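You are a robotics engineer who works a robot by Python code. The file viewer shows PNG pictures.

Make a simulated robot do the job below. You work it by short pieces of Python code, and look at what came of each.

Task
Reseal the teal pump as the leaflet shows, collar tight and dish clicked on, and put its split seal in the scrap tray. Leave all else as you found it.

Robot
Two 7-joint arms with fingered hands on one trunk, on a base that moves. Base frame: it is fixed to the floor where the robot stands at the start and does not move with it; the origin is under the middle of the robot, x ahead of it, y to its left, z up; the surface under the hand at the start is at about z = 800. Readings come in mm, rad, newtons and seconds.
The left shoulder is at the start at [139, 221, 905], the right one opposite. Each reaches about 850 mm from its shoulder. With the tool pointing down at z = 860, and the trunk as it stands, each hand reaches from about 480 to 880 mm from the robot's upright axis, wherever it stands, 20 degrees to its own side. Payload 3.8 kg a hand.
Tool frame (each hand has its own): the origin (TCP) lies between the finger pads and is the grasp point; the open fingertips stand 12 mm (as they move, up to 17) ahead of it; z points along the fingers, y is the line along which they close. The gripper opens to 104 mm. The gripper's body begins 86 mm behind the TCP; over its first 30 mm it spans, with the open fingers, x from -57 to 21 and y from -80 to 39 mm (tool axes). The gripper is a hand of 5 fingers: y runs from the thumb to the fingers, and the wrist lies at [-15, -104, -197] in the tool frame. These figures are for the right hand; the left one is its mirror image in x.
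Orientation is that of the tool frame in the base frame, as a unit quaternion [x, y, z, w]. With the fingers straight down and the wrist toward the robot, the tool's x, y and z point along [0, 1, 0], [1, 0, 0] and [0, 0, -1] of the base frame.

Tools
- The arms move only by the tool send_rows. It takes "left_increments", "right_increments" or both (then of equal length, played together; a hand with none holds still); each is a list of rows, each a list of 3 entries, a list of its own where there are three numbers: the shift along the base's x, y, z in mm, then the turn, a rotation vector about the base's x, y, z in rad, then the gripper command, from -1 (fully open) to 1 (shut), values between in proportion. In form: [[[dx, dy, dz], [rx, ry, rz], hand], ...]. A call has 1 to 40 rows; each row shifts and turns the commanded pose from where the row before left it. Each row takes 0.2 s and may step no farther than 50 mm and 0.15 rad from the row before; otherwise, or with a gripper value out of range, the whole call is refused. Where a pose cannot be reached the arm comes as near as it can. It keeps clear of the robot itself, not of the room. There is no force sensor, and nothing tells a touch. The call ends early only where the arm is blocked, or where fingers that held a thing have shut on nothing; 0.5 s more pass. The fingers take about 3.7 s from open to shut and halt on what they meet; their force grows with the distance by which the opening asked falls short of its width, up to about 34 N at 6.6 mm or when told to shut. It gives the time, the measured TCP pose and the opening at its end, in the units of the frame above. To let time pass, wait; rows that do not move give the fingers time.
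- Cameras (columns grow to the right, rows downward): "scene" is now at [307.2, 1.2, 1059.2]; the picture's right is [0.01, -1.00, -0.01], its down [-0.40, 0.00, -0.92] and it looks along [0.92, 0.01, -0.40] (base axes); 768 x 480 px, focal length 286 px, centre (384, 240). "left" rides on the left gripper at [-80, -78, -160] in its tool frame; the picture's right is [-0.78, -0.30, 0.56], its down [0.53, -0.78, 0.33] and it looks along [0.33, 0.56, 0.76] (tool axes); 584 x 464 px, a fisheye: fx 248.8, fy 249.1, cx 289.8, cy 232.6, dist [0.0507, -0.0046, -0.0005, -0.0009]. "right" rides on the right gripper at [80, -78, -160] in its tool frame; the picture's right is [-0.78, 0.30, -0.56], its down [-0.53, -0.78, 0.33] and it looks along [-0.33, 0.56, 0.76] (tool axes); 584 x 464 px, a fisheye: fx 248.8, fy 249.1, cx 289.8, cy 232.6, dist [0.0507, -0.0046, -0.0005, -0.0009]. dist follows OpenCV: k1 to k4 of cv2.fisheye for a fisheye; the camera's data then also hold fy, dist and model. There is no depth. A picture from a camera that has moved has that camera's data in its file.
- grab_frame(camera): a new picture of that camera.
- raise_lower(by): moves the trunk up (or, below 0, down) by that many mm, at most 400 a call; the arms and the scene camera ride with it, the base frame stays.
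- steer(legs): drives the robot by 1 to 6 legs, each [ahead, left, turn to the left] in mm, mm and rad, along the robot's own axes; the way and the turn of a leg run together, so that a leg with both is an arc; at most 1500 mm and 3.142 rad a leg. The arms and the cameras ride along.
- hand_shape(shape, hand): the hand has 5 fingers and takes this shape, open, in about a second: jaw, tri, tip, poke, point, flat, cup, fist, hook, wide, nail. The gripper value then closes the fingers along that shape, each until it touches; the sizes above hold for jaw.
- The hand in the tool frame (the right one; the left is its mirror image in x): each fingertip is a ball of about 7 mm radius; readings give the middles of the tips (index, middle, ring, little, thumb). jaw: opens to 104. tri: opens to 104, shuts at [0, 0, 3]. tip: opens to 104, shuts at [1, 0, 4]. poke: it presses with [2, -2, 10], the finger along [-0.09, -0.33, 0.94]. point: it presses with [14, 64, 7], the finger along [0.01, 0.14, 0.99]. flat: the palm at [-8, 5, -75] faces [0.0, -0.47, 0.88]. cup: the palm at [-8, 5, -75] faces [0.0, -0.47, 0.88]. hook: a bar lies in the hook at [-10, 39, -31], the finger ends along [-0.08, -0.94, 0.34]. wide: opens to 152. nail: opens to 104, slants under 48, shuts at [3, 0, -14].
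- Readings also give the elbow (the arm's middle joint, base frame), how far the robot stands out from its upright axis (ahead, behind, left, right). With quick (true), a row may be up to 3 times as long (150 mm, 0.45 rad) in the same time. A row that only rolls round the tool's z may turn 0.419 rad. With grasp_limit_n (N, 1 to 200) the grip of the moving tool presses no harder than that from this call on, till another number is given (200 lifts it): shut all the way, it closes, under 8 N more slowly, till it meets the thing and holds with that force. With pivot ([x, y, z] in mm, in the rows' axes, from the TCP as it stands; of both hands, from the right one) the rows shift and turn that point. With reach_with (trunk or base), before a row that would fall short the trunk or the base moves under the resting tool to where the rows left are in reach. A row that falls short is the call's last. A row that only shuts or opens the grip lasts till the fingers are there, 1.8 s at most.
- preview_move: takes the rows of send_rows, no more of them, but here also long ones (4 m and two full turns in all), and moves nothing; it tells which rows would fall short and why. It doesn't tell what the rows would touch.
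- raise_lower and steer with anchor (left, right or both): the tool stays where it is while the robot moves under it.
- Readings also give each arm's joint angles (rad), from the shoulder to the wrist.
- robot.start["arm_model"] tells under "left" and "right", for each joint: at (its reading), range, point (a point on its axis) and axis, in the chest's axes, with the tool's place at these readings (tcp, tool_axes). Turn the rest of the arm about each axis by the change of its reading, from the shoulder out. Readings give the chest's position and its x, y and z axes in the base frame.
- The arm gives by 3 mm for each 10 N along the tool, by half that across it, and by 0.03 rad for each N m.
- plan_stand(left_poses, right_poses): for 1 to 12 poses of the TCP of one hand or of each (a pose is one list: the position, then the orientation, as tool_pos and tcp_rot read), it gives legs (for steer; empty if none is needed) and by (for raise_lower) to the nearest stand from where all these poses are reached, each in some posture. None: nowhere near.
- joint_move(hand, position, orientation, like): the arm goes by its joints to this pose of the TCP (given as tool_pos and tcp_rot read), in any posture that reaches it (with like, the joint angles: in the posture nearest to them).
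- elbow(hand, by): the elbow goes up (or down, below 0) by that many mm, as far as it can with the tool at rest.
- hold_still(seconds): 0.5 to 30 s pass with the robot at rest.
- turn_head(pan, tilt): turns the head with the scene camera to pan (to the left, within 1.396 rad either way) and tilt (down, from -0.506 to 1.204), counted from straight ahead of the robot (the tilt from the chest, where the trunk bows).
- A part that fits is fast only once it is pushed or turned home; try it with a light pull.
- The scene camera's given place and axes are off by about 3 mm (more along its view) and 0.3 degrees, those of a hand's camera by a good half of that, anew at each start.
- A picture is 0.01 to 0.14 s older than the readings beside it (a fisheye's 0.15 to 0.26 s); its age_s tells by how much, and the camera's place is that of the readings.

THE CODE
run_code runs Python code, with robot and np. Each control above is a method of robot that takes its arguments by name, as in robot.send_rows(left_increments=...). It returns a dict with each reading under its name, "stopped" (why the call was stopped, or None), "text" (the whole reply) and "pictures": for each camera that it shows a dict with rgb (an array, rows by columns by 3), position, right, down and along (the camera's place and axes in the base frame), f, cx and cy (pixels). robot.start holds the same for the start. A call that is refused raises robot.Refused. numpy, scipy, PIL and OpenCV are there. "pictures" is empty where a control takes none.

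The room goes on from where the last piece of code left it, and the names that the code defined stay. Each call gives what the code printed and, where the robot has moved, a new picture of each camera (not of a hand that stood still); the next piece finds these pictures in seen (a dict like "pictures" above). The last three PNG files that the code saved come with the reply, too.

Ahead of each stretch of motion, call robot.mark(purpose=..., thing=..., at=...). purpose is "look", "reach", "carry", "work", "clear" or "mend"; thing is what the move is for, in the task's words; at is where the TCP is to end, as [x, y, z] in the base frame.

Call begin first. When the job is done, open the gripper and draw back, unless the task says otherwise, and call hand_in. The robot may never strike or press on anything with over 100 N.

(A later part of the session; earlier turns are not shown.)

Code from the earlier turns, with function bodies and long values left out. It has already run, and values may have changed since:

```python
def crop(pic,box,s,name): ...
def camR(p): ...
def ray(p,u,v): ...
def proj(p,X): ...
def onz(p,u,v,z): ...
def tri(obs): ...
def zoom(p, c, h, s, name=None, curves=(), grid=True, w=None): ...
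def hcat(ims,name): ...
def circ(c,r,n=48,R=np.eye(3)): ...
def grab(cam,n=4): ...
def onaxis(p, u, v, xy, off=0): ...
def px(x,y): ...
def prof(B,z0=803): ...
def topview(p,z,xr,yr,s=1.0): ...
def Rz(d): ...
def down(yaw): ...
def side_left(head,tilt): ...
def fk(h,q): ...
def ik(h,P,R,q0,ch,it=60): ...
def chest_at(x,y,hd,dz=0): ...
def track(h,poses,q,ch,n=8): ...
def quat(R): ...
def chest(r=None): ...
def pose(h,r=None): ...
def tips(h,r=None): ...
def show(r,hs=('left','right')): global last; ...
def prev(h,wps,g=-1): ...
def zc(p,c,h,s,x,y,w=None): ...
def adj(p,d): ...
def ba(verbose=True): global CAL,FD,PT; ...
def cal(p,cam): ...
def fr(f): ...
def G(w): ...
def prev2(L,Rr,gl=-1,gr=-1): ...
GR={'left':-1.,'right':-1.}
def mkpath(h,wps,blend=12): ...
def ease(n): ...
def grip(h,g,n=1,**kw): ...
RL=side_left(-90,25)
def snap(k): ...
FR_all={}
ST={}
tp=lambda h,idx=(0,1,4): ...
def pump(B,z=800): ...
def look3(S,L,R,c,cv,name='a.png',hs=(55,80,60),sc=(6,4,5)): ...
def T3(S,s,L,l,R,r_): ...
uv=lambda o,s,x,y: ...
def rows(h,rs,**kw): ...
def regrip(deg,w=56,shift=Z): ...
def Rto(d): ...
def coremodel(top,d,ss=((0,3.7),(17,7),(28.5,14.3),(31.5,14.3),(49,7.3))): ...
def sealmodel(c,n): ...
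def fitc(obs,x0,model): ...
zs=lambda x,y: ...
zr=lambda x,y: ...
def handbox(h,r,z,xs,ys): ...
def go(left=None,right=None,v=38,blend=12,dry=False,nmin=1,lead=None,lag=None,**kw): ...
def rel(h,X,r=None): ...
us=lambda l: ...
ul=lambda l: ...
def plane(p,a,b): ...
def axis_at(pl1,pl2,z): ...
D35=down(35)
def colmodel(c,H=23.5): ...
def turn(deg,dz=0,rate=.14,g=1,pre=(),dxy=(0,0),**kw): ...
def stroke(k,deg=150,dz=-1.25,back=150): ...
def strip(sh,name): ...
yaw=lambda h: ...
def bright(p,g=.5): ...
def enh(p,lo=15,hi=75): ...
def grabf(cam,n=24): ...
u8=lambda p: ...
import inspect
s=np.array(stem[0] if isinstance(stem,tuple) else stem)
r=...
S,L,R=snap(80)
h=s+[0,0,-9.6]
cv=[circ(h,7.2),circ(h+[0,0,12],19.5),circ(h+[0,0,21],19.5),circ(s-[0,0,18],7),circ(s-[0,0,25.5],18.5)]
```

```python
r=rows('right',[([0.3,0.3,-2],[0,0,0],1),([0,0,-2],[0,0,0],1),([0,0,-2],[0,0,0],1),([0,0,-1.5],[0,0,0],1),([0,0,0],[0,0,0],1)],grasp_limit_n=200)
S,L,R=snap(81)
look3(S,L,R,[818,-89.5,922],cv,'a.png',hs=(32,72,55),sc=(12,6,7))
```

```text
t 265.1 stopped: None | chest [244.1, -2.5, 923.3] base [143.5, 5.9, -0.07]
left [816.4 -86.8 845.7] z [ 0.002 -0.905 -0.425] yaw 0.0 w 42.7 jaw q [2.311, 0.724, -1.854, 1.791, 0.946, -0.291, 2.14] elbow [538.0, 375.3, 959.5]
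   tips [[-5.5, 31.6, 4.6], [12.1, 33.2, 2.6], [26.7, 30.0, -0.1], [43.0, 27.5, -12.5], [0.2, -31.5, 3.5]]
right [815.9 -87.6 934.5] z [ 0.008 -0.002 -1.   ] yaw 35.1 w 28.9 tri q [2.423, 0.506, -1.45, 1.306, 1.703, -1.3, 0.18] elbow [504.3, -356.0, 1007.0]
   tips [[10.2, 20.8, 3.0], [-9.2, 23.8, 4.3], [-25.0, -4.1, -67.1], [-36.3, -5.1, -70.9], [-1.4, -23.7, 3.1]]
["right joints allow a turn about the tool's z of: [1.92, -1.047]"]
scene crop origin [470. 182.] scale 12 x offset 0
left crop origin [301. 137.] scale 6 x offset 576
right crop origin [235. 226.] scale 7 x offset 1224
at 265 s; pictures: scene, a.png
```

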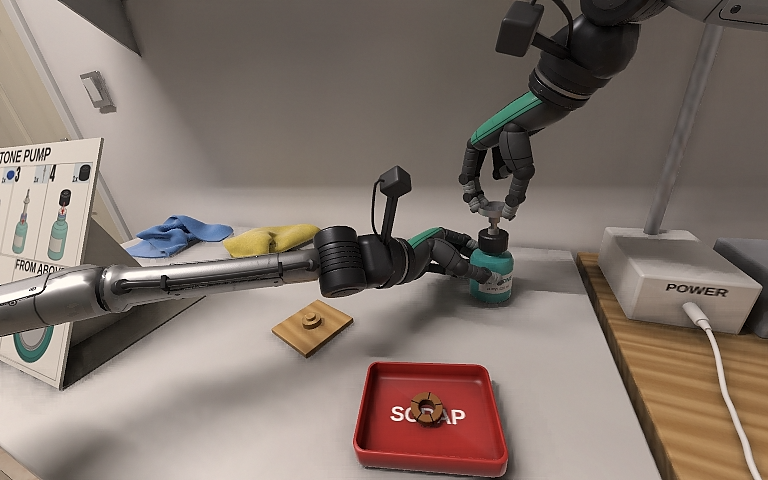

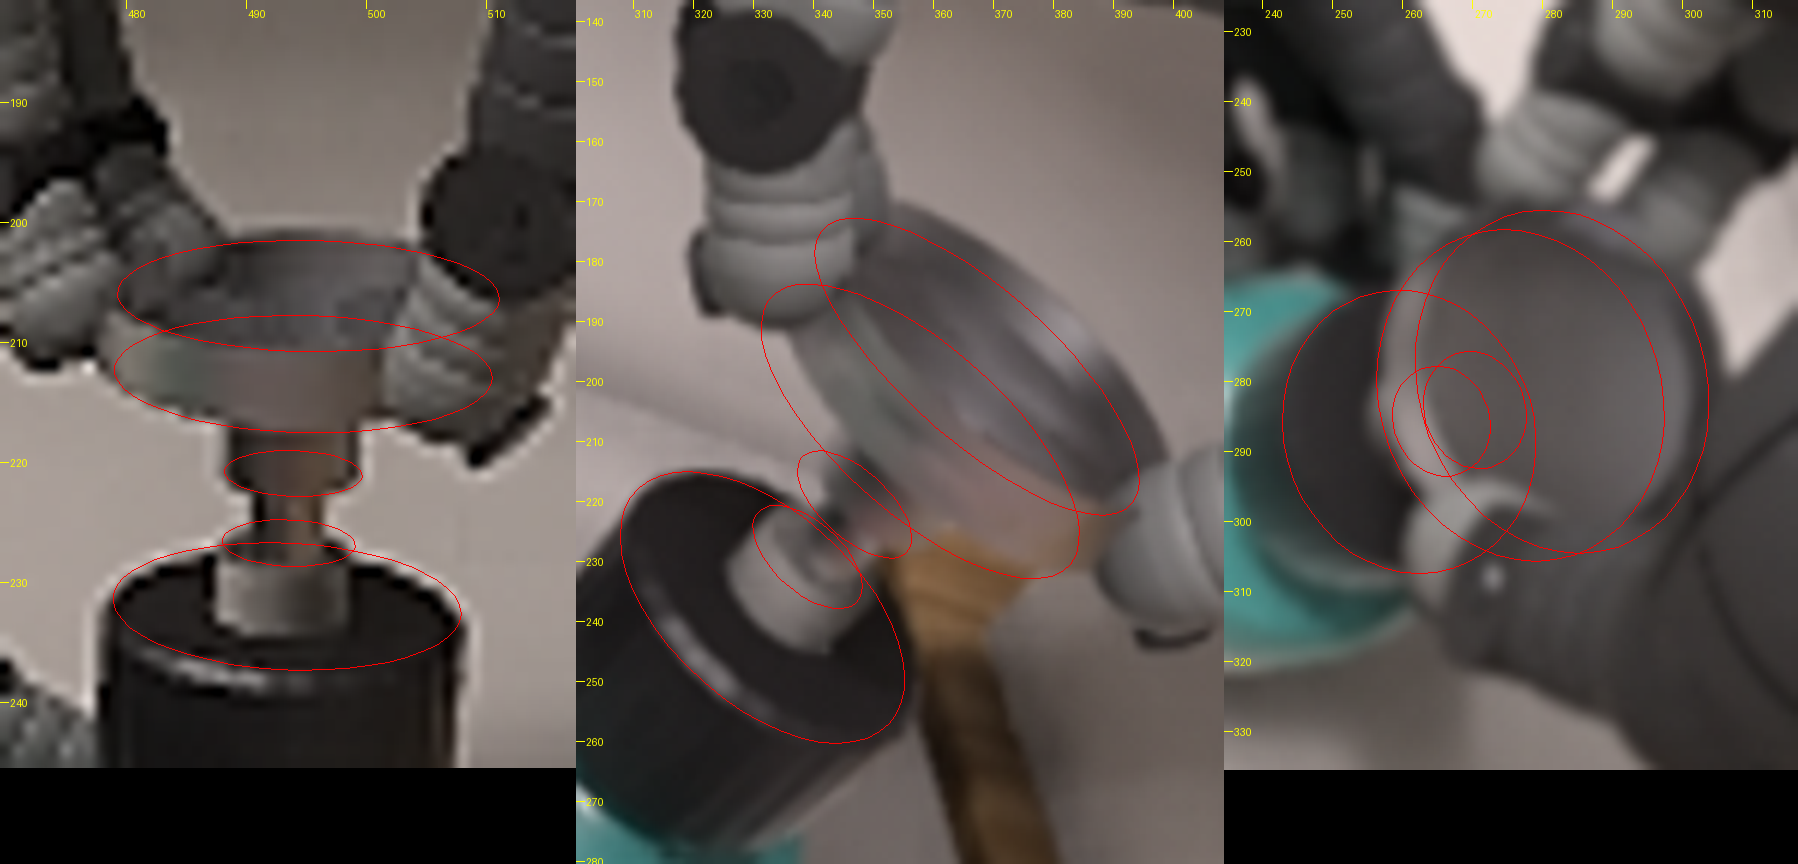

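```python
for k in sorted(ST)[:12]:
    print(k,pose('left',ST[k])[0],pose('right',ST[k])[0])
ims=[]
for k in (4,5,81):
    p=cal(FR_all['L%d'%k][1],'left');u=proj(p,[818,-89.5,915])[0].round();ims.append(zoom(p,u,55,7,None,cv,w=45))
hcat(ims,'a.png')
ims=[]
for k in (4,5,81):
    p=cal(FR_all['S%d'%k][1],'scene');u=proj(p,[818,-89.5,915])[0].round();ims.append(zoom(p,u,28,14,None,cv,w=22))
hcat(ims,'b.png')
```

```text
3 [818.1 -22.  868.9] [820.1 -89.9 965.2]
4 [818.  -88.5 847.8] [820.  -90.2 965.6]
5 [817.8 -88.4 847.8] [817.6 -90.7 934. ]
6 [817.3 -87.9 847. ] [817.4 -88.2 956.7]
7 [817.3 -88.1 846.9] [ 619.  -121.7  829.9]
8 [817.4 -88.1 846.8] [ 619.4 -120.7  822. ]
9 [817.6 -88.1 846.9] [818.9 -90.1 916.3]
10 [817.6 -88.1 846.8] [819.9 -89.5 886.1]
11 [819.  -88.7 848. ] [820.4 -88.7 888. ]
12 [819.6 -87.9 847.5] [819.6 -89.4 888.5]
13 [817.2 -89.4 847.1] [820.8 -88.1 887.7]
14 [819.3 -88.7 846.7] [820.1 -89.2 890.4]
at 265 s; pictures: a.png, b.png
```

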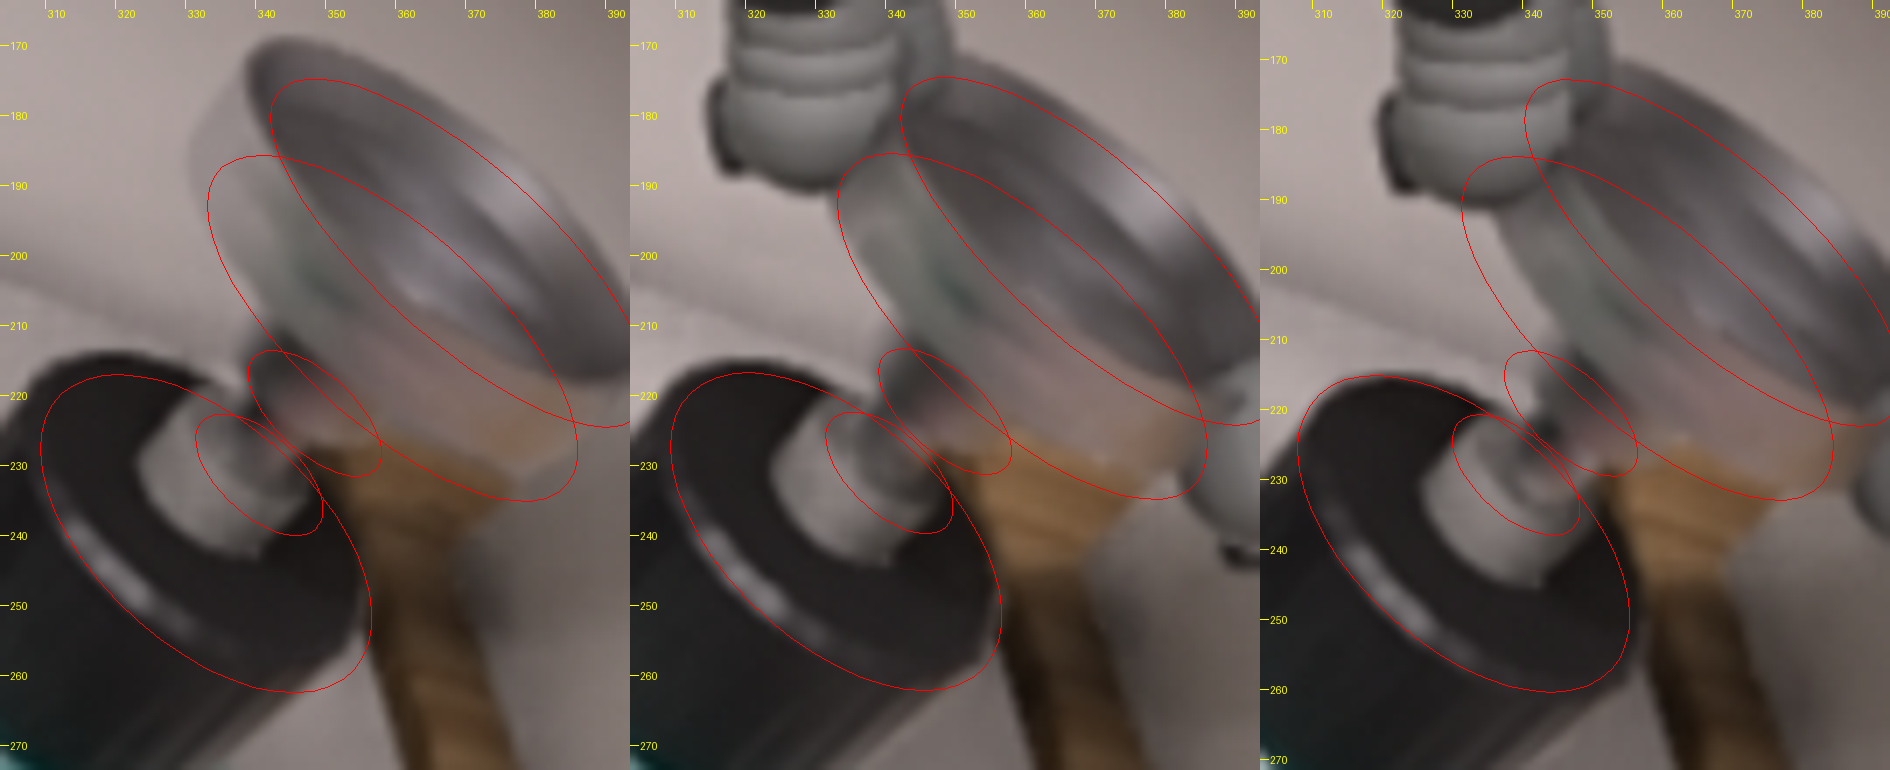

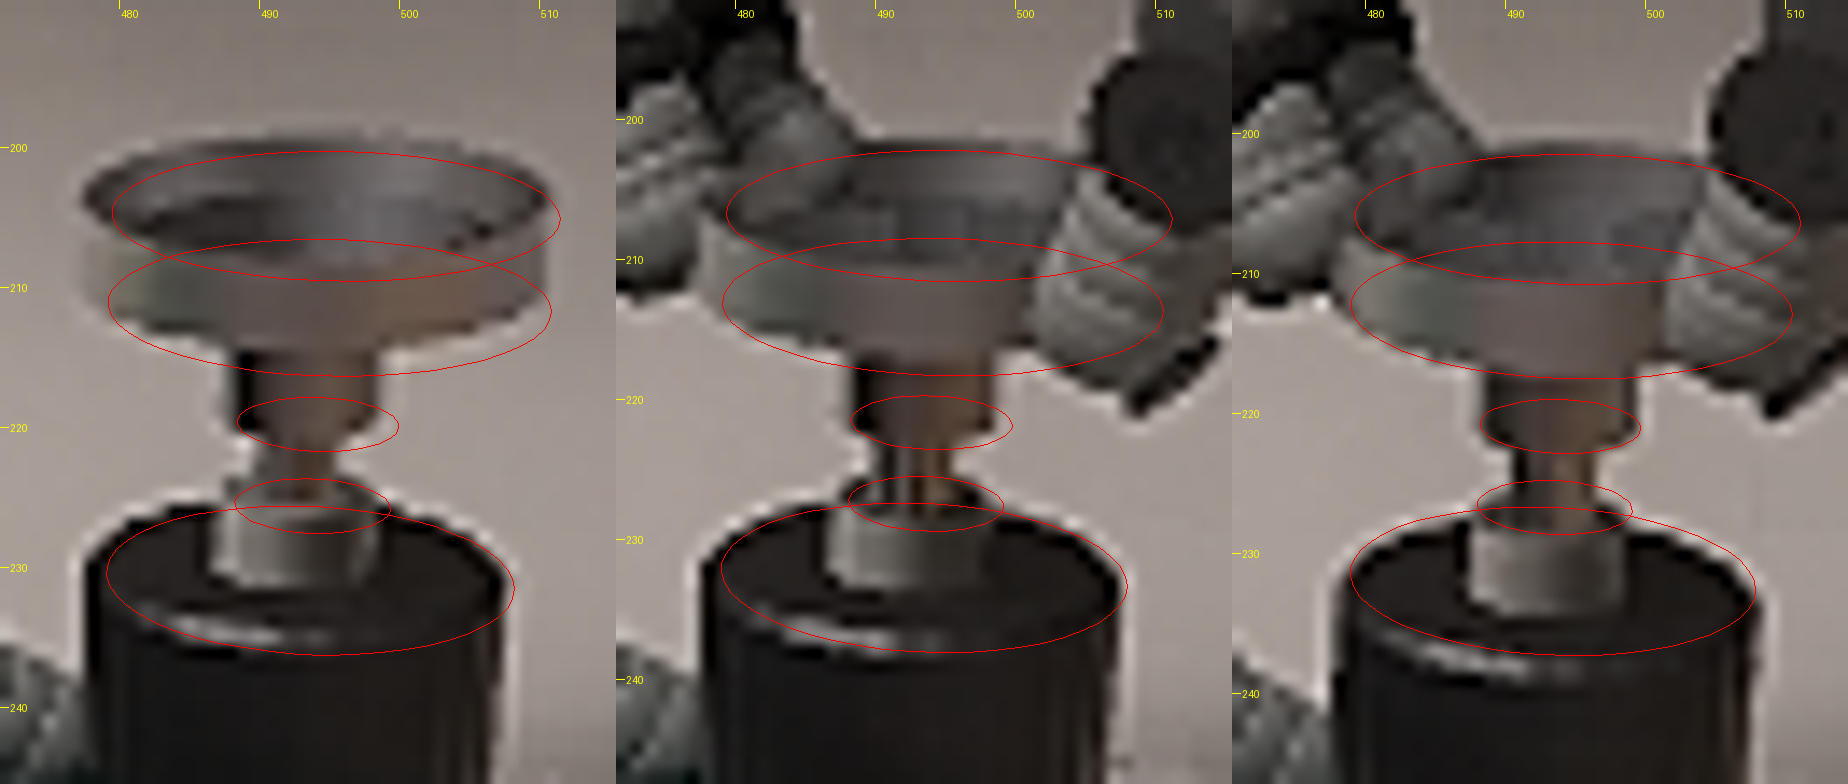

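```python
import cv2
from scipy.ndimage import map_coordinates
from scipy.optimize import minimize
def shift3(ka,kb,cam,pts,rad=2.5):
    n={'scene':'S','left':'L'}[cam]
    pa=cal(FR_all[n+str(ka)][1],cam);pb=cal(FR_all[n+str(kb)][1],cam)
    A=pa['rgb'].astype(float).mean(2);B=pb['rgb'].astype(float).mean(2)
    u=proj(pa,pts);m=np.zeros(A.shape,np.uint8)
    for q in u: cv2.circle(m,(int(round(q[0])),int(round(q[1]))),int(round(rad)),1,-1)
    yy,xx=np.nonzero(m);a=A[yy,xx]
    def f(d):
        b=map_coordinates(B,[yy+d[1],xx+d[0]],order=1);return -np.corrcoef(a,b)[0,1]
    best=min(((f((dx,dy)),dx,dy) for dx in np.arange(-6,6.1,.5) for dy in np.arange(-6,6.1,.5)))
    o=minimize(f,best[1:],method='Nelder-Mead',options=dict(initial_simplex=np.array(best[1:])+[[0,0],[.3,0],[0,.3]]))
    c=pts.mean(0);up=proj(pa,c+[0,0,1])[0]-proj(pa,c)[0]
    return o.x,-o.fun,up
c0=np.array([819.5,-89.5,0])
def gap(kb):
    for cam,rad in(('scene',2),('left',3)):
        col=np.vstack([circ(c0+[0,0,897],7.5),circ(c0+[0,0,897],18.5)[5:30]])
        dish=np.vstack([circ(c0+[0,0,935],20)[[i for i in range(48) if (cam=='scene' and (i>=43 or i<=0 or 19<=i<=24)) or (cam=='left' and (38<=i<=45 or 13<=i<=20))]]]+[circ(c0+[0,0,926],20)[13:25]])
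        for ka in(4,5):
            d1,q1,up=shift3(ka,kb,cam,col,rad);d2,q2,up2=shift3(ka,kb,cam,dish,rad)
            print(cam,ka,'collar',d1.round(2),round(q1,2),'dish',d2.round(2),round(q2,2),'dish higher by',round((d2-d1)@up2/(up2@up2),2),'mm')
gap(81)
```

```text
scene 4 collar [0.37 2.83] 0.93 dish [0.55 2.22] 0.88 dish higher by 0.84 mm
scene 5 collar [0.48 0.53] 0.92 dish [ 0.44 -0.25] 0.93 dish higher by 1.06 mm
left 4 collar [2.24 2.04] 0.98 dish [3.78 0.54] 0.89 dish higher by 1.28 mm
left 5 collar [1.75 0.71] 0.99 dish [ 3.44 -0.66] 0.96 dish higher by 1.28 mm
at 265 s; pictures: none, as the robot has not moved
```

```python
r=rows('right',[([0.3,0,-1.7],[0,0,0],1),([0.2,0,-1.7],[0,0,0],1),([0,0,-1.6],[0,0,0],1),([0,0,0],[0,0,0],1),([0,0,0],[0,0,0],1)])
S,L,R=snap(82)
gap(82)
look3(S,L,R,[818,-89.5,922],cv,'a.png',hs=(32,72,55),sc=(12,6,7))
```

```text
t 266.2 stopped: None | chest [243.8, -2.6, 923.2] base [143.5, 5.9, -0.07]
left [816.2 -86.7 845.8] z [ 0.002 -0.905 -0.426] yaw 0.0 w 42.5 jaw q [2.311, 0.724, -1.855, 1.791, 0.946, -0.291, 2.14] elbow [538.0, 375.3, 959.5]
   tips [[-5.5, 31.6, 4.6], [12.1, 33.2, 2.6], [26.7, 30.0, -0.1], [43.0, 27.5, -12.5], [0.2, -31.5, 3.5]]
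right [814.7 -87.2 934.1] z [ 0.011 -0.001 -1.   ] yaw 35.0 w 28.9 tri q [2.419, 0.508, -1.45, 1.311, 1.698, -1.297, 0.183] elbow [509.2, -358.5, 1005.1]
   tips [[10.2, 20.8, 3.0], [-8.6, 23.9, 3.5], [-25.0, -4.1, -67.1], [-36.3, -5.1, -70.9], [-1.4, -23.7, 3.1]]
["right joints allow a turn about the tool's z of: [2.094, -1.047]"]
scene 4 collar [0.15 2.87] 0.94 dish [0.47 3.18] 0.87 dish higher by -0.39 mm
scene 5 collar [0.23 0.59] 0.93 dish [0.36 0.58] 0.91 dish higher by 0.02 mm
left 4 collar [2.06 1.9 ] 0.98 dish [2.58 1.75] 0.9 dish higher by 0.27 mm
left 5 collar [1.56 0.6 ] 0.99 dish [2.25 0.51] 0.96 dish higher by 0.31 mm
scene crop origin [470. 182.] scale 12 x offset 0
left crop origin [301. 137.] scale 6 x offset 576
right crop origin [238. 225.] scale 7 x offset 1224
at 266 s; pictures: scene, a.png
```

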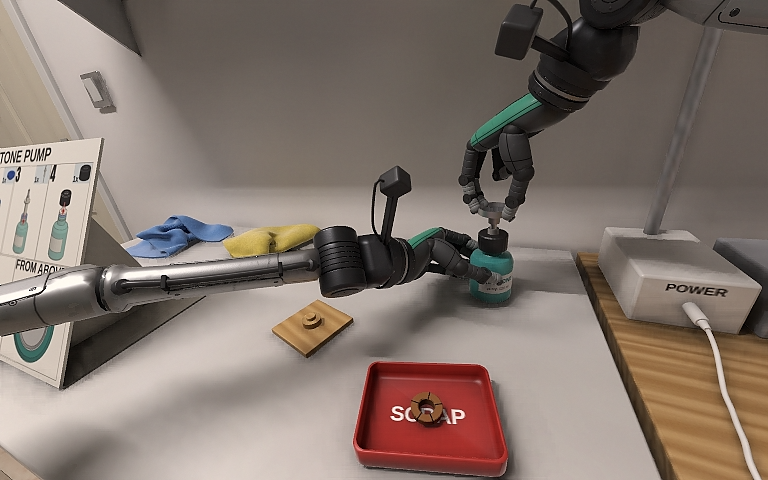

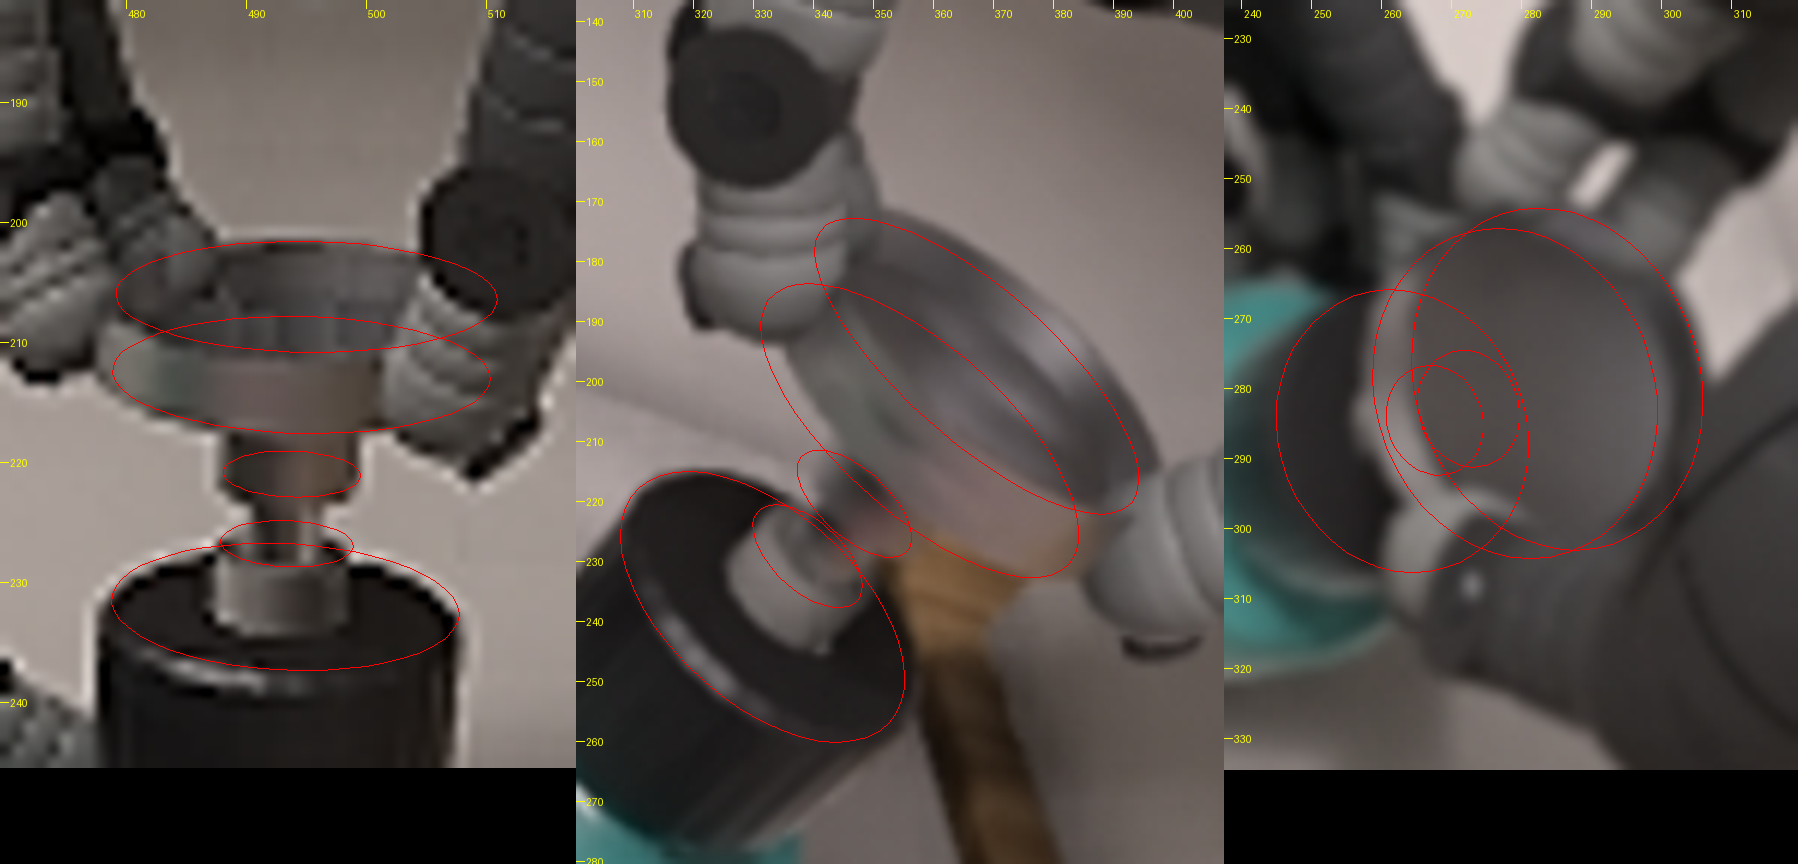

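```python
robot.mark(purpose='work',thing='dish',at=[816,-87.5,938])
r=rows('right',[([0,0,3],[0,0,0],1),([0,0,3.5],[0,0,0],1),([0,0,2],[0,0,0],1)])
r=rows('right',[([0,0,0],[0,0,0],1),([0,0,0],[0,0,0],1),([0,0,1],[0,0,0],1),([0,0,1.2],[0,0,0],1),([0,0,1],[0,0,0],1),([0,0,0],[0,0,0],1)],grasp_limit_n=3)
S,L,R=snap(83)
gap(83)
look3(S,L,R,[818,-89.5,922],cv,'a.png',hs=(32,72,55),sc=(12,6,7))
```

```text
t 267.1 stopped: None | chest [244.2, -1.6, 923.1] base [143.5, 6.0, -0.07]
left [816.4 -86.5 845.9] z [ 0.001 -0.905 -0.424] yaw 0.0 w 42.5 jaw q [2.316, 0.726, -1.855, 1.794, 0.949, -0.293, 2.138] elbow [538.5, 371.9, 957.7]
   tips [[-5.5, 31.6, 4.6], [12.1, 33.2, 2.6], [26.7, 30.0, -0.1], [43.0, 27.5, -12.5], [0.2, -31.5, 3.5]]
right [816.  -87.3 935.7] z [ 0.003 -0.004 -1.   ] yaw 35.1 w 27.8 tri q [2.423, 0.503, -1.445, 1.302, 1.702, -1.309, 0.178] elbow [506.4, -360.0, 1004.0]
   tips [[10.3, 21.7, 4.2], [-8.5, 24.3, 4.4], [-25.0, -4.1, -67.1], [-36.3, -5.1, -70.9], [0.5, -23.7, 1.7]]
["right joints allow a turn about the tool's z of: [1.92, -1.047]"]
t 268.5 stopped: None | chest [244.4, -1.7, 923.3] base [143.5, 5.9, -0.07]
left [816.4 -86.6 845.9] z [ 0.001 -0.905 -0.424] yaw 0.0 w 42.3 jaw q [2.316, 0.726, -1.855, 1.794, 0.951, -0.293, 2.138] elbow [538.2, 374.9, 959.2]
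   tips [[-5.5, 31.6, 4.6], [12.1, 33.2, 2.6], [26.7, 30.0, -0.1], [43.0, 27.5, -12.5], [0.2, -31.5, 3.5]]
right [816.3 -87.1 936.6] z [ 0.003 -0.004 -1.   ] yaw 35.1 w 34.3 tri q [2.423, 0.501, -1.443, 1.299, 1.702, -1.311, 0.178] elbow [503.8, -359.2, 1009.0]
   tips [[9.0, 23.3, 3.7], [-8.3, 25.5, 3.8], [-24.7, -4.9, -62.7], [-36.2, -5.9, -69.7], [0.2, -26.3, 2.8]]
["right joints allow a turn about the tool's z of: [1.92, -1.047]"]
scene 4 collar [0.24 2.08] 0.95 dish [0.43 1.71] 0.89 dish higher by 0.52 mm
scene 5 collar [ 0.35 -0.28] 0.94 dish [ 0.39 -0.5 ] 0.9 dish higher by 0.29 mm
left 4 collar [1.97 1.83] 0.98 dish [2.71 1.7 ] 0.92 dish higher by 0.35 mm
left 5 collar [1.51 0.51] 0.99 dish [2.31 0.39] 0.97 dish higher by 0.37 mm
scene crop origin [470. 182.] scale 12 x offset 0
left crop origin [302. 137.] scale 6 x offset 576
right crop origin [236. 227.] scale 7 x offset 1224
at 269 s; pictures: scene, right, a.png
```

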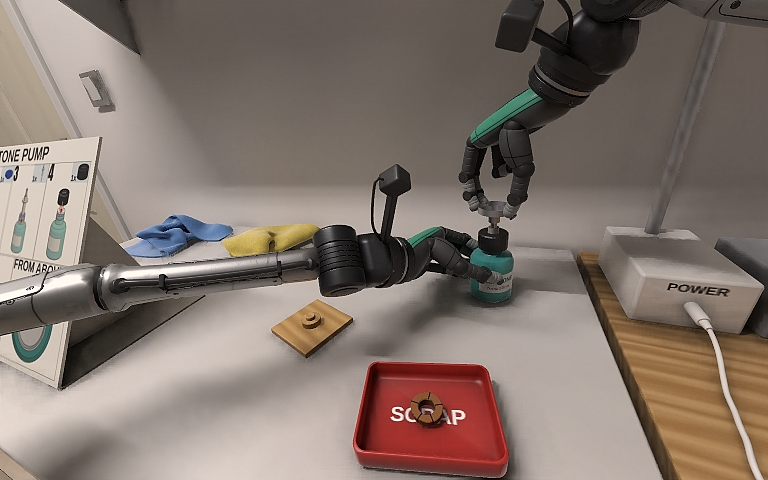

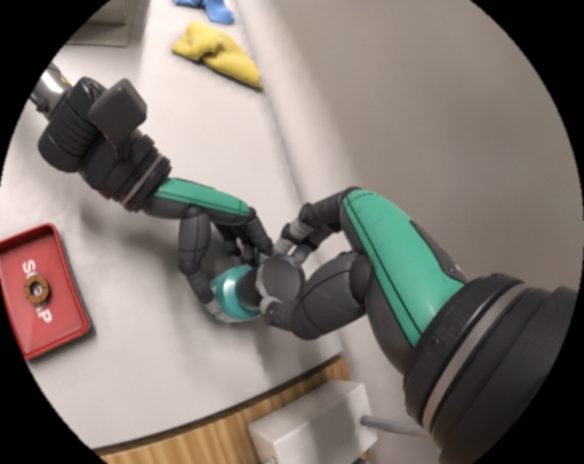

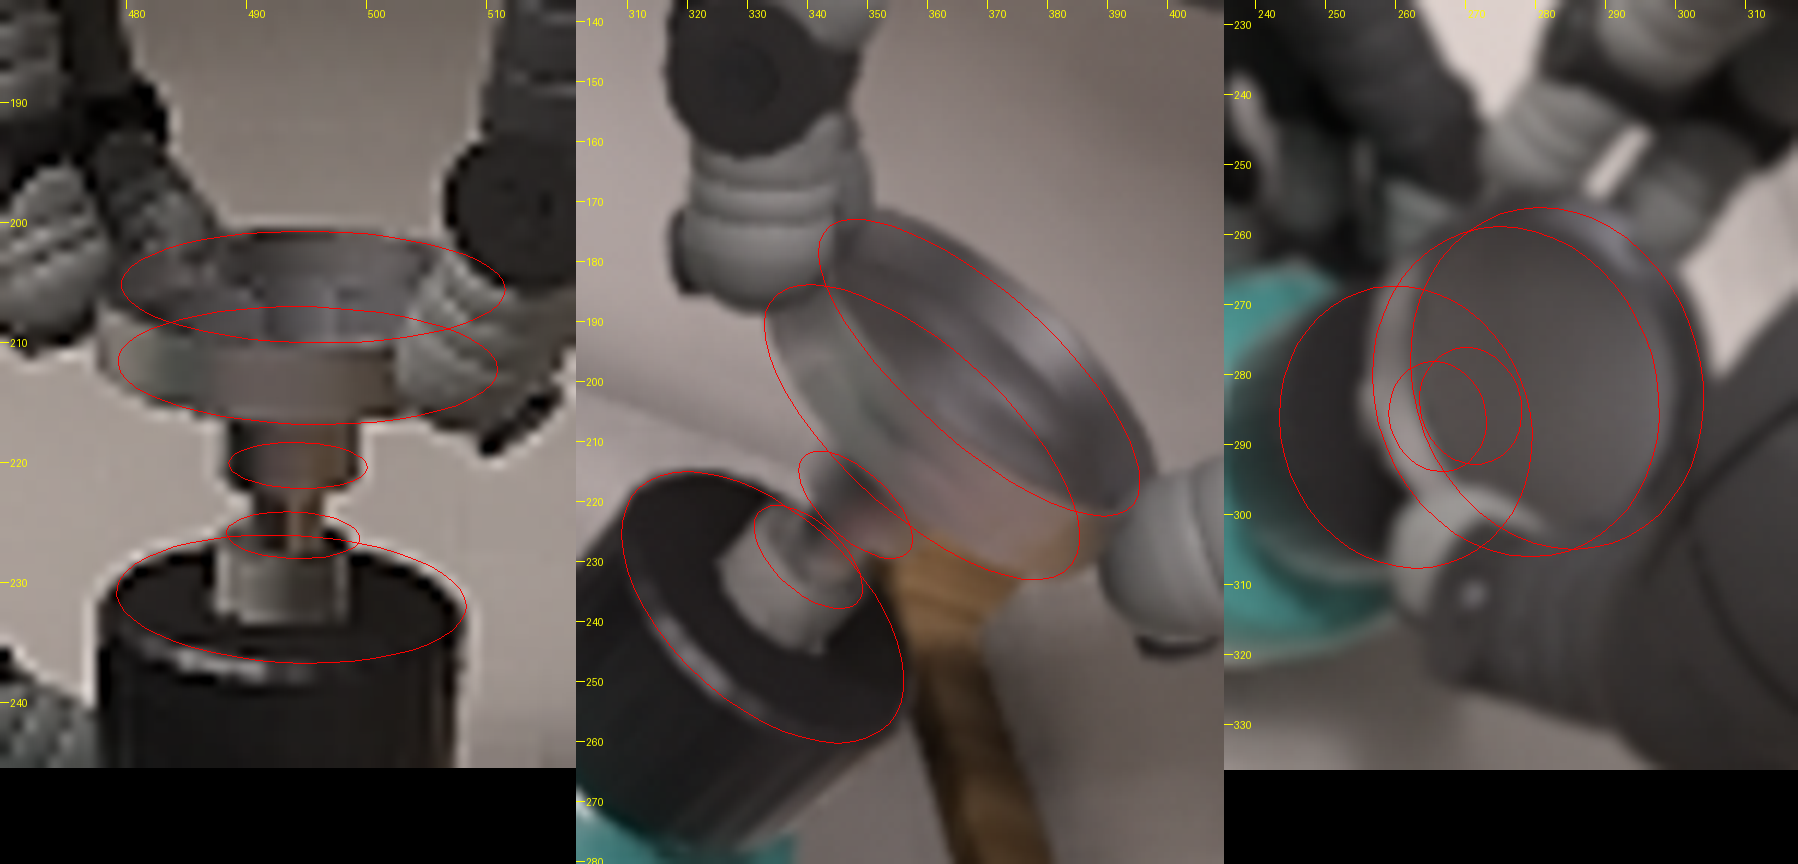

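```python
r=rows('right',[([0,0,1],[0,0,0],1),([0,0,1],[0,0,0],1),([0,0,1],[0,0,0],1),([0,0,0],[0,0,0],1),([0,0,0],[0,0,0],1)])
S,L,R=snap(84)
gap(84)
look3(S,L,R,[818,-89.5,922],cv,'a.png',hs=(32,72,55),sc=(12,6,7))
```

```text
t 269.6 stopped: None | chest [244.3, -1.7, 923.4] base [143.5, 5.9, -0.07]
left [816.6 -86.7 845.8] z [ 0.001 -0.905 -0.424] yaw 0.0 w 42.3 jaw q [2.314, 0.726, -1.855, 1.794, 0.949, -0.293, 2.14] elbow [538.2, 374.9, 959.2]
   tips [[-5.5, 31.6, 4.6], [12.1, 33.2, 2.6], [26.7, 30.0, -0.1], [43.0, 27.5, -12.5], [0.2, -31.5, 3.5]]
right [815.7 -87.  940.1] z [ 0.003 -0.004 -1.   ] yaw 35.1 w 33.1 tri q [2.426, 0.496, -1.44, 1.29, 1.703, -1.316, 0.175] elbow [507.0, -351.7, 1009.4]
   tips [[8.4, 23.3, 4.3], [-8.3, 25.5, 3.8], [-25.4, -5.7, -61.5], [-36.0, -7.0, -66.9], [0.2, -26.3, 2.8]]
["right joints allow a turn about the tool's z of: [1.92, -1.047]"]
scene 4 collar [0.48 2.16] 0.93 dish [0.69 2.16] 0.9 dish higher by 0.02 mm
scene 5 collar [ 0.52 -0.16] 0.95 dish [ 0.67 -0.29] 0.92 dish higher by 0.18 mm
left 4 collar [2.24 1.84] 0.98 dish [3.15 1.72] 0.93 dish higher by 0.41 mm
left 5 collar [1.75 0.52] 0.99 dish [2.57 0.33] 0.97 dish higher by 0.41 mm
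scene crop origin [470. 182.] scale 12 x offset 0
left crop origin [302. 137.] scale 6 x offset 576
right crop origin [234. 227.] scale 7 x offset 1224
at 270 s; pictures: scene, right, a.png
```

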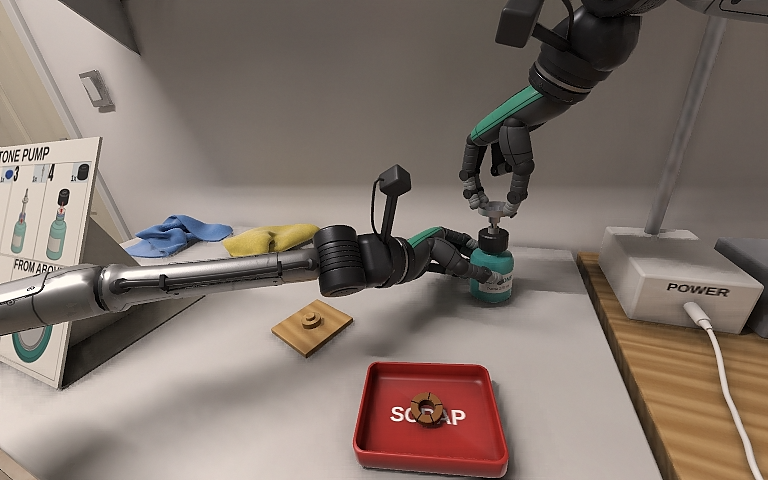

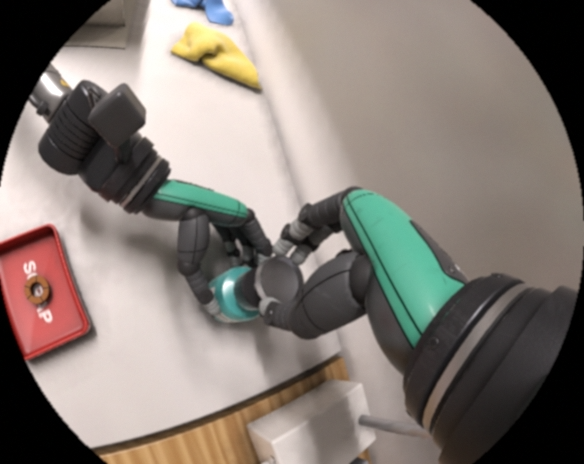

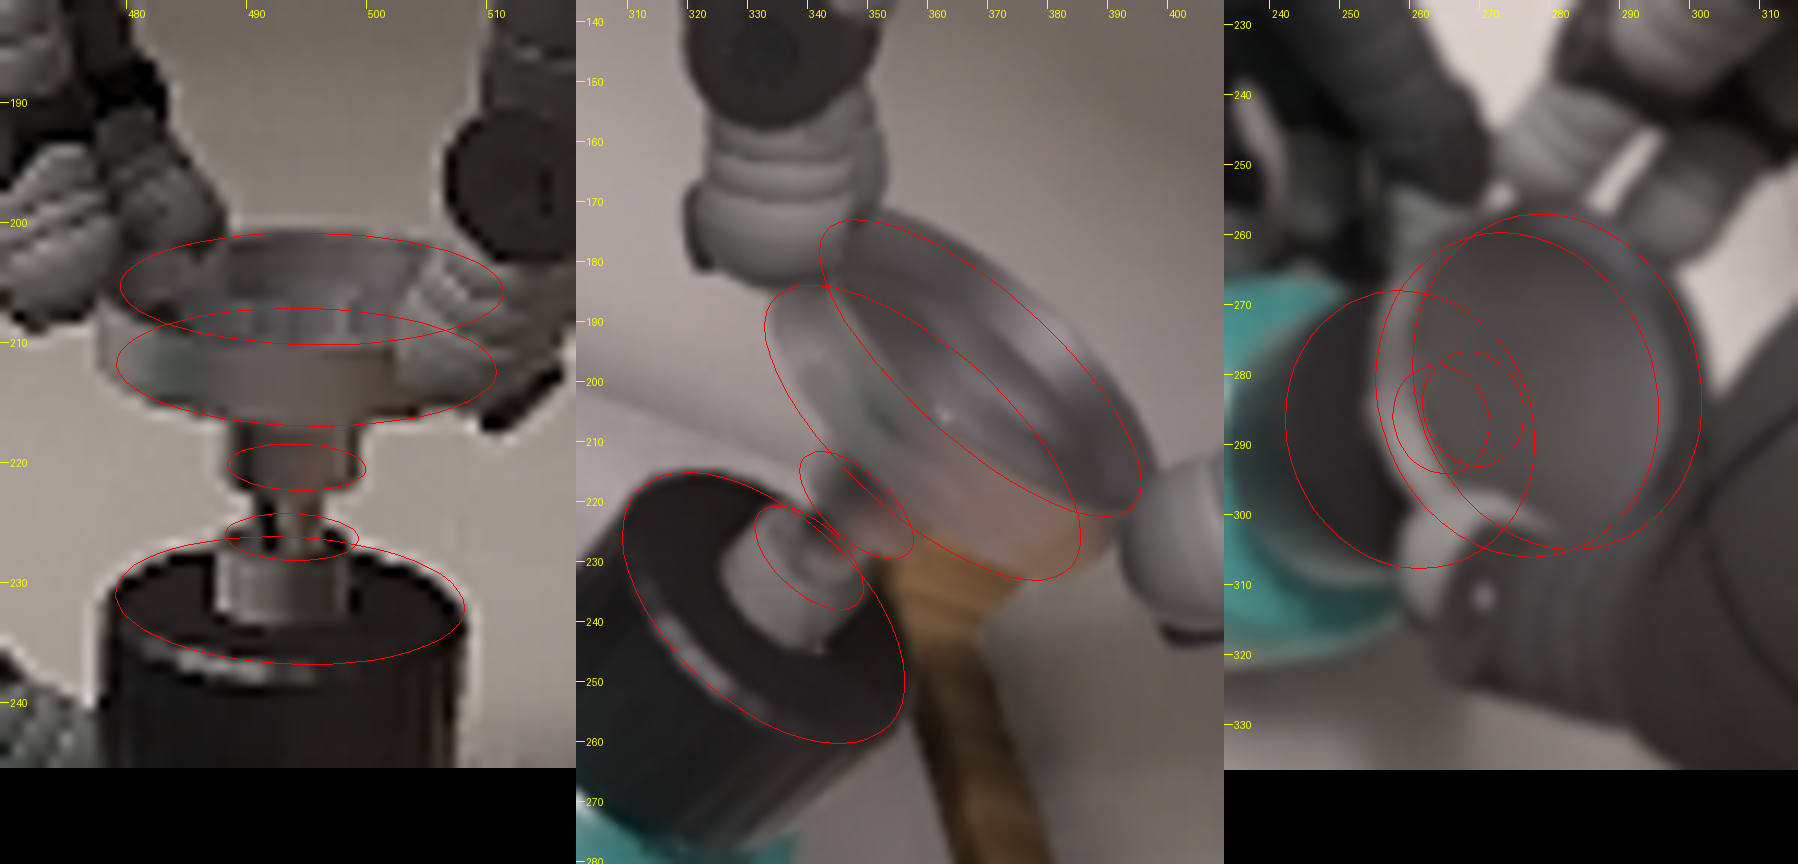

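```python
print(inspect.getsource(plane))
p=cal(S,'scene')
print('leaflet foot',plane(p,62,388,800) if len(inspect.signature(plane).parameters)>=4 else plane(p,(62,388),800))
show(ST[3],['left'])
Rr=pose('right')[1]
print(go(right=[([815,-88,972],D35),([720,-190,985],D35)],left=[([817,-25,877],RL),([790,-5,900],RL)],dry=True))
```

```text
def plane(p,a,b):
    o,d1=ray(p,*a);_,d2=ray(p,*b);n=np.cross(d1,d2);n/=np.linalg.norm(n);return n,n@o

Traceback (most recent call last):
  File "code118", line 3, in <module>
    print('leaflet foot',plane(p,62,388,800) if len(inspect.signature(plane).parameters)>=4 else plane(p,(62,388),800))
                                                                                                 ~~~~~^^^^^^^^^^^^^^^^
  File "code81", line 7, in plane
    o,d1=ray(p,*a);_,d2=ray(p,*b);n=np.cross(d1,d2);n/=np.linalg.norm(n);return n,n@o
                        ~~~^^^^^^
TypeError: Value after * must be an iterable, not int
at 270 s; pictures: none, as the robot has not moved
```

```python
o,d=ray(p,62,388);f=o+d*(800-o[2])/d[2];print('leaflet foot',f)
o,d=ray(p,205,296);print('stand back',o+d*(800-o[2])/d[2])
o,d=ray(p,103,138)
for y in (400,430,460,500): print(o+d*(y-o[1])/d[1])
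show(ST[3],['left'])
print(go(right=[([815,-88,972],D35),([720,-190,985],D35)],left=[([817,-25,877],RL),([785,-10,900],RL)],dry=True))
```

```text
leaflet foot [632.28590633 430.08336685 800.        ]
stand back [813.04560362 379.83003962 800.        ]
[ 783.74959369  400.         1061.96376908]
[ 809.44196939  430.         1062.19365671]
[ 835.13434509  460.         1062.42354434]
[ 869.39084602  500.         1062.73006117]
t 16.0 stopped: None | chest [244.7, -0.1, 924.9] base [143.4, 6.0, -0.07]
left [818.1 -22.  868.9] z [-0.    -0.908 -0.418] yaw 0.0 w 103.8 jaw q [2.517, 0.869, -2.042, 1.845, 1.431, -0.183, 1.719] elbow [499.4, 409.6, 987.9]
   tips [[-6.4, 58.0, 2.6], [10.1, 58.5, 4.1], [28.2, 60.3, 0.0], [42.5, 56.6, -19.0], [-0.7, -58.6, 1.7]]
6 rows ['every row is in reach']
True
at 270 s; pictures: scene
```

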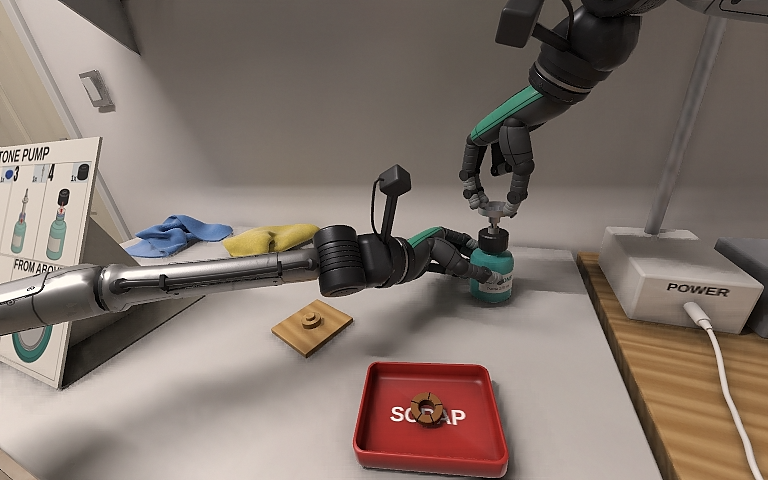

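```python
robot.mark(purpose='clear',thing='teal pump',at=[720,-190,985])
z3=[0,0,0]
r=robot.send_rows(left_increments=[[z3,z3,float(G(82))]],right_increments=[[z3,z3,float(G(62))]],grasp_limit_n=200)
GR['left']=float(G(82));GR['right']=float(G(62));show(r)
tl,tr=np.array(tips('left')),np.array(tips('right'))
wl=np.linalg.norm(tl[0]-tl[4]);wr=np.linalg.norm(tr[0]-tr[4]);print(wl,wr)
if wl>85 and wr>65:
    r=go(right=[([815,-88,972],D35),([720,-190,985],D35)],left=[([817,-25,877],RL),([780,0,905],RL)],v=26,blend=8)
S,L,R=snap(85)
look3(S,L,R,[818,-89.5,870],[],'a.png',hs=(65,110,70),sc=(6,3,5))
```

```text
t 271.3 stopped: None | chest [244.3, -1.7, 923.3] base [143.5, 5.9, -0.07]
left [816.6 -86.5 845.3] z [-0.    -0.906 -0.424] yaw 0.0 w 82.4 jaw q [2.314, 0.726, -1.855, 1.794, 0.951, -0.293, 2.14] elbow [534.8, 370.5, 958.8]
   tips [[-6.6, 47.9, 4.0], [11.3, 47.7, 4.0], [27.4, 47.8, -0.1], [42.7, 49.4, -15.1], [0.4, -50.2, 2.9]]
right [815.7 -87.  940.5] z [ 0.003 -0.004 -1.   ] yaw 35.1 w 60.0 tri q [2.428, 0.496, -1.44, 1.29, 1.703, -1.318, 0.175] elbow [507.0, -351.7, 1009.4]
   tips [[9.2, 37.7, 4.2], [-9.5, 37.8, 4.8], [-24.9, -6.4, -55.9], [-36.7, -7.8, -62.1], [-0.2, -37.9, 2.8]]
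["left joints allow a turn about the tool's z of: [2.443, -2.443]", "right joints allow a turn about the tool's z of: [1.92, -1.047]"]
98.35557940452593 76.19501296016695
t 273.8 stopped: None | chest [244.6, -1.7, 922.9] base [143.5, 5.9, -0.07]
left [782.2  -3.2 903.9] z [ 0.001 -0.906 -0.423] yaw 0.1 w 82.4 jaw q [2.62, 1.005, -2.016, 1.988, 1.524, -0.288, 1.653] elbow [468.6, 440.1, 988.8]
   tips [[-6.6, 47.9, 4.0], [11.3, 47.7, 4.0], [27.4, 47.8, -0.1], [42.7, 49.4, -15.1], [0.4, -50.2, 2.9]]
right [ 720.6 -189.7  985.6] z [ 0.005 -0.003 -1.   ] yaw 35.1 w 60.1 tri q [2.522, 0.88, -1.36, 1.621, 1.826, -1.475, 0.171] elbow [432.5, -441.2, 1004.3]
   tips [[9.2, 37.7, 4.2], [-9.5, 37.8, 4.8], [-24.3, -7.0, -56.7], [-36.7, -7.8, -62.1], [-0.2, -37.9, 2.8]]
["left joints allow a turn about the tool's z of: [0.175, -2.618]", "right joints allow a turn about the tool's z of: [1.92, -1.396]"]
scene crop origin [444. 183.] scale 6 x offset 0
left crop origin [250. 153.] scale 3 x offset 576
right crop origin [203. 127.] scale 5 x offset 1068
at 274 s; pictures: scene, right, left, a.png
```

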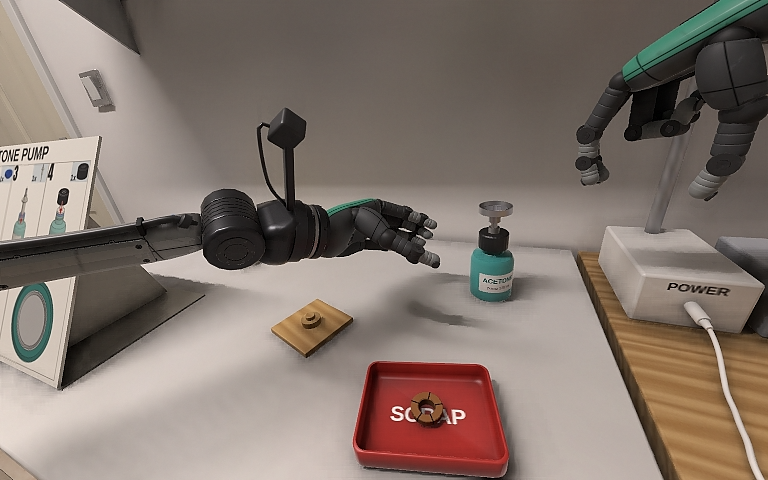

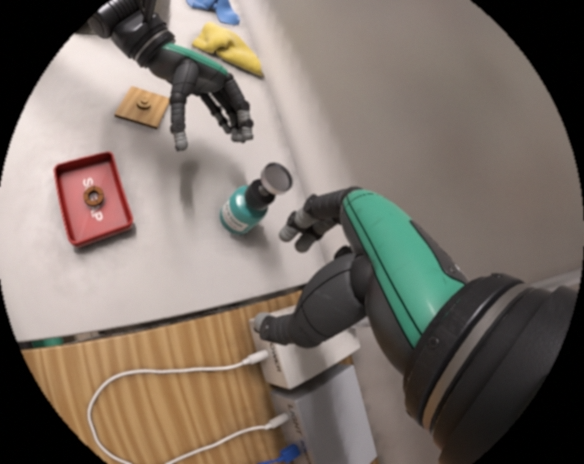

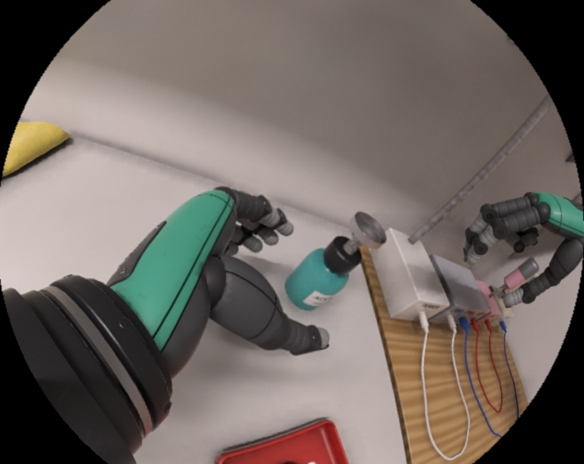

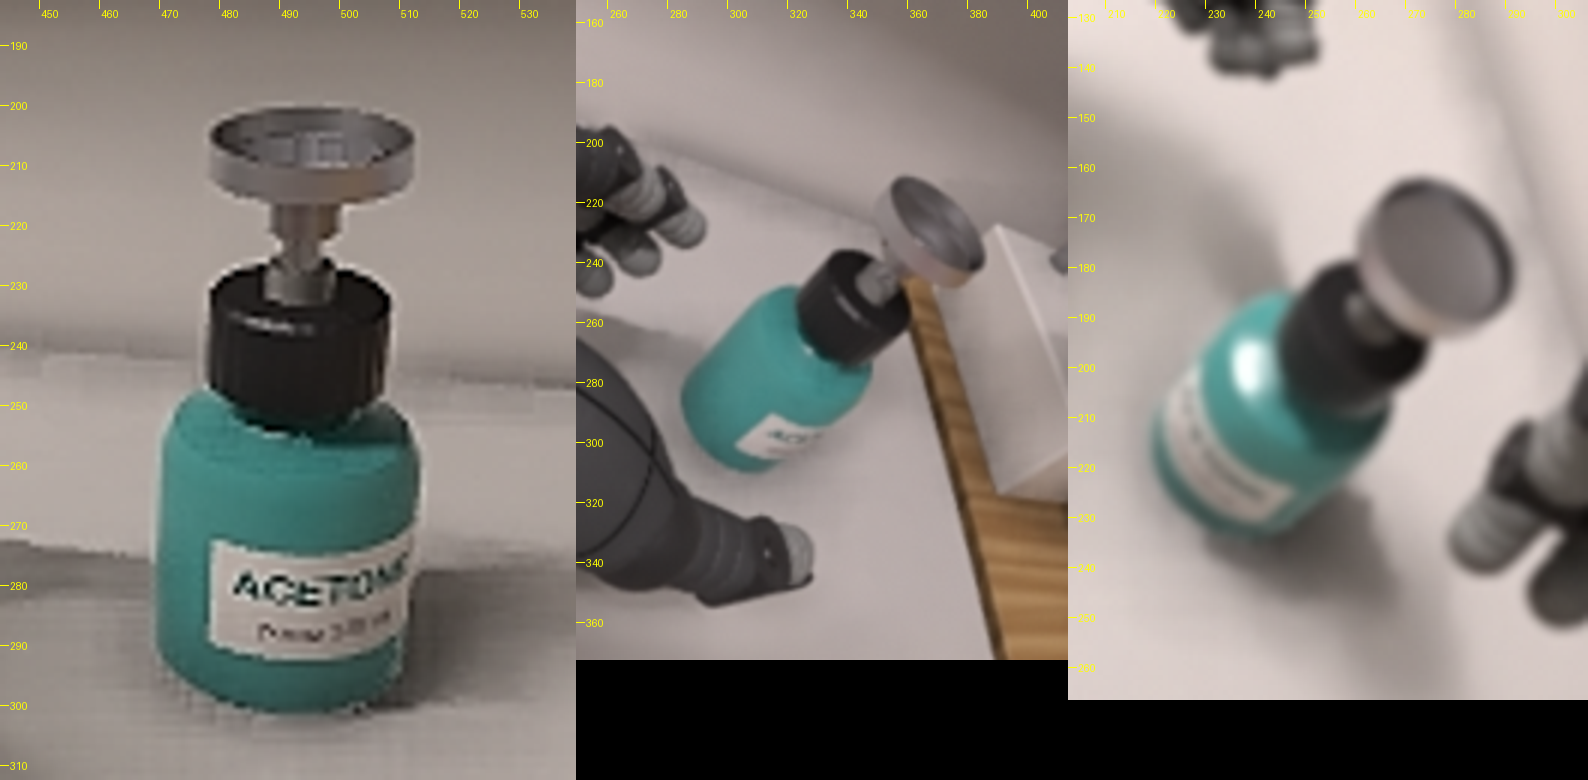

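```python
from PIL import Image
ims=[]
for k in (3,85):
    p=cal(FR_all['S%d'%k][1],'scene');u=proj(p,[818,-89.5,868])[0].round();ims.append(zoom(p,u,60,7,None,[],w=40))
hcat(ims,'a.png')
Image.fromarray(np.vstack([np.asarray(FR_all['S3'][1]['rgb']).astype(np.uint8),np.asarray(FR_all['S85'][1]['rgb']).astype(np.uint8)])).save('b.png')
```

```text
at 274 s; pictures: a.png, b.png
```

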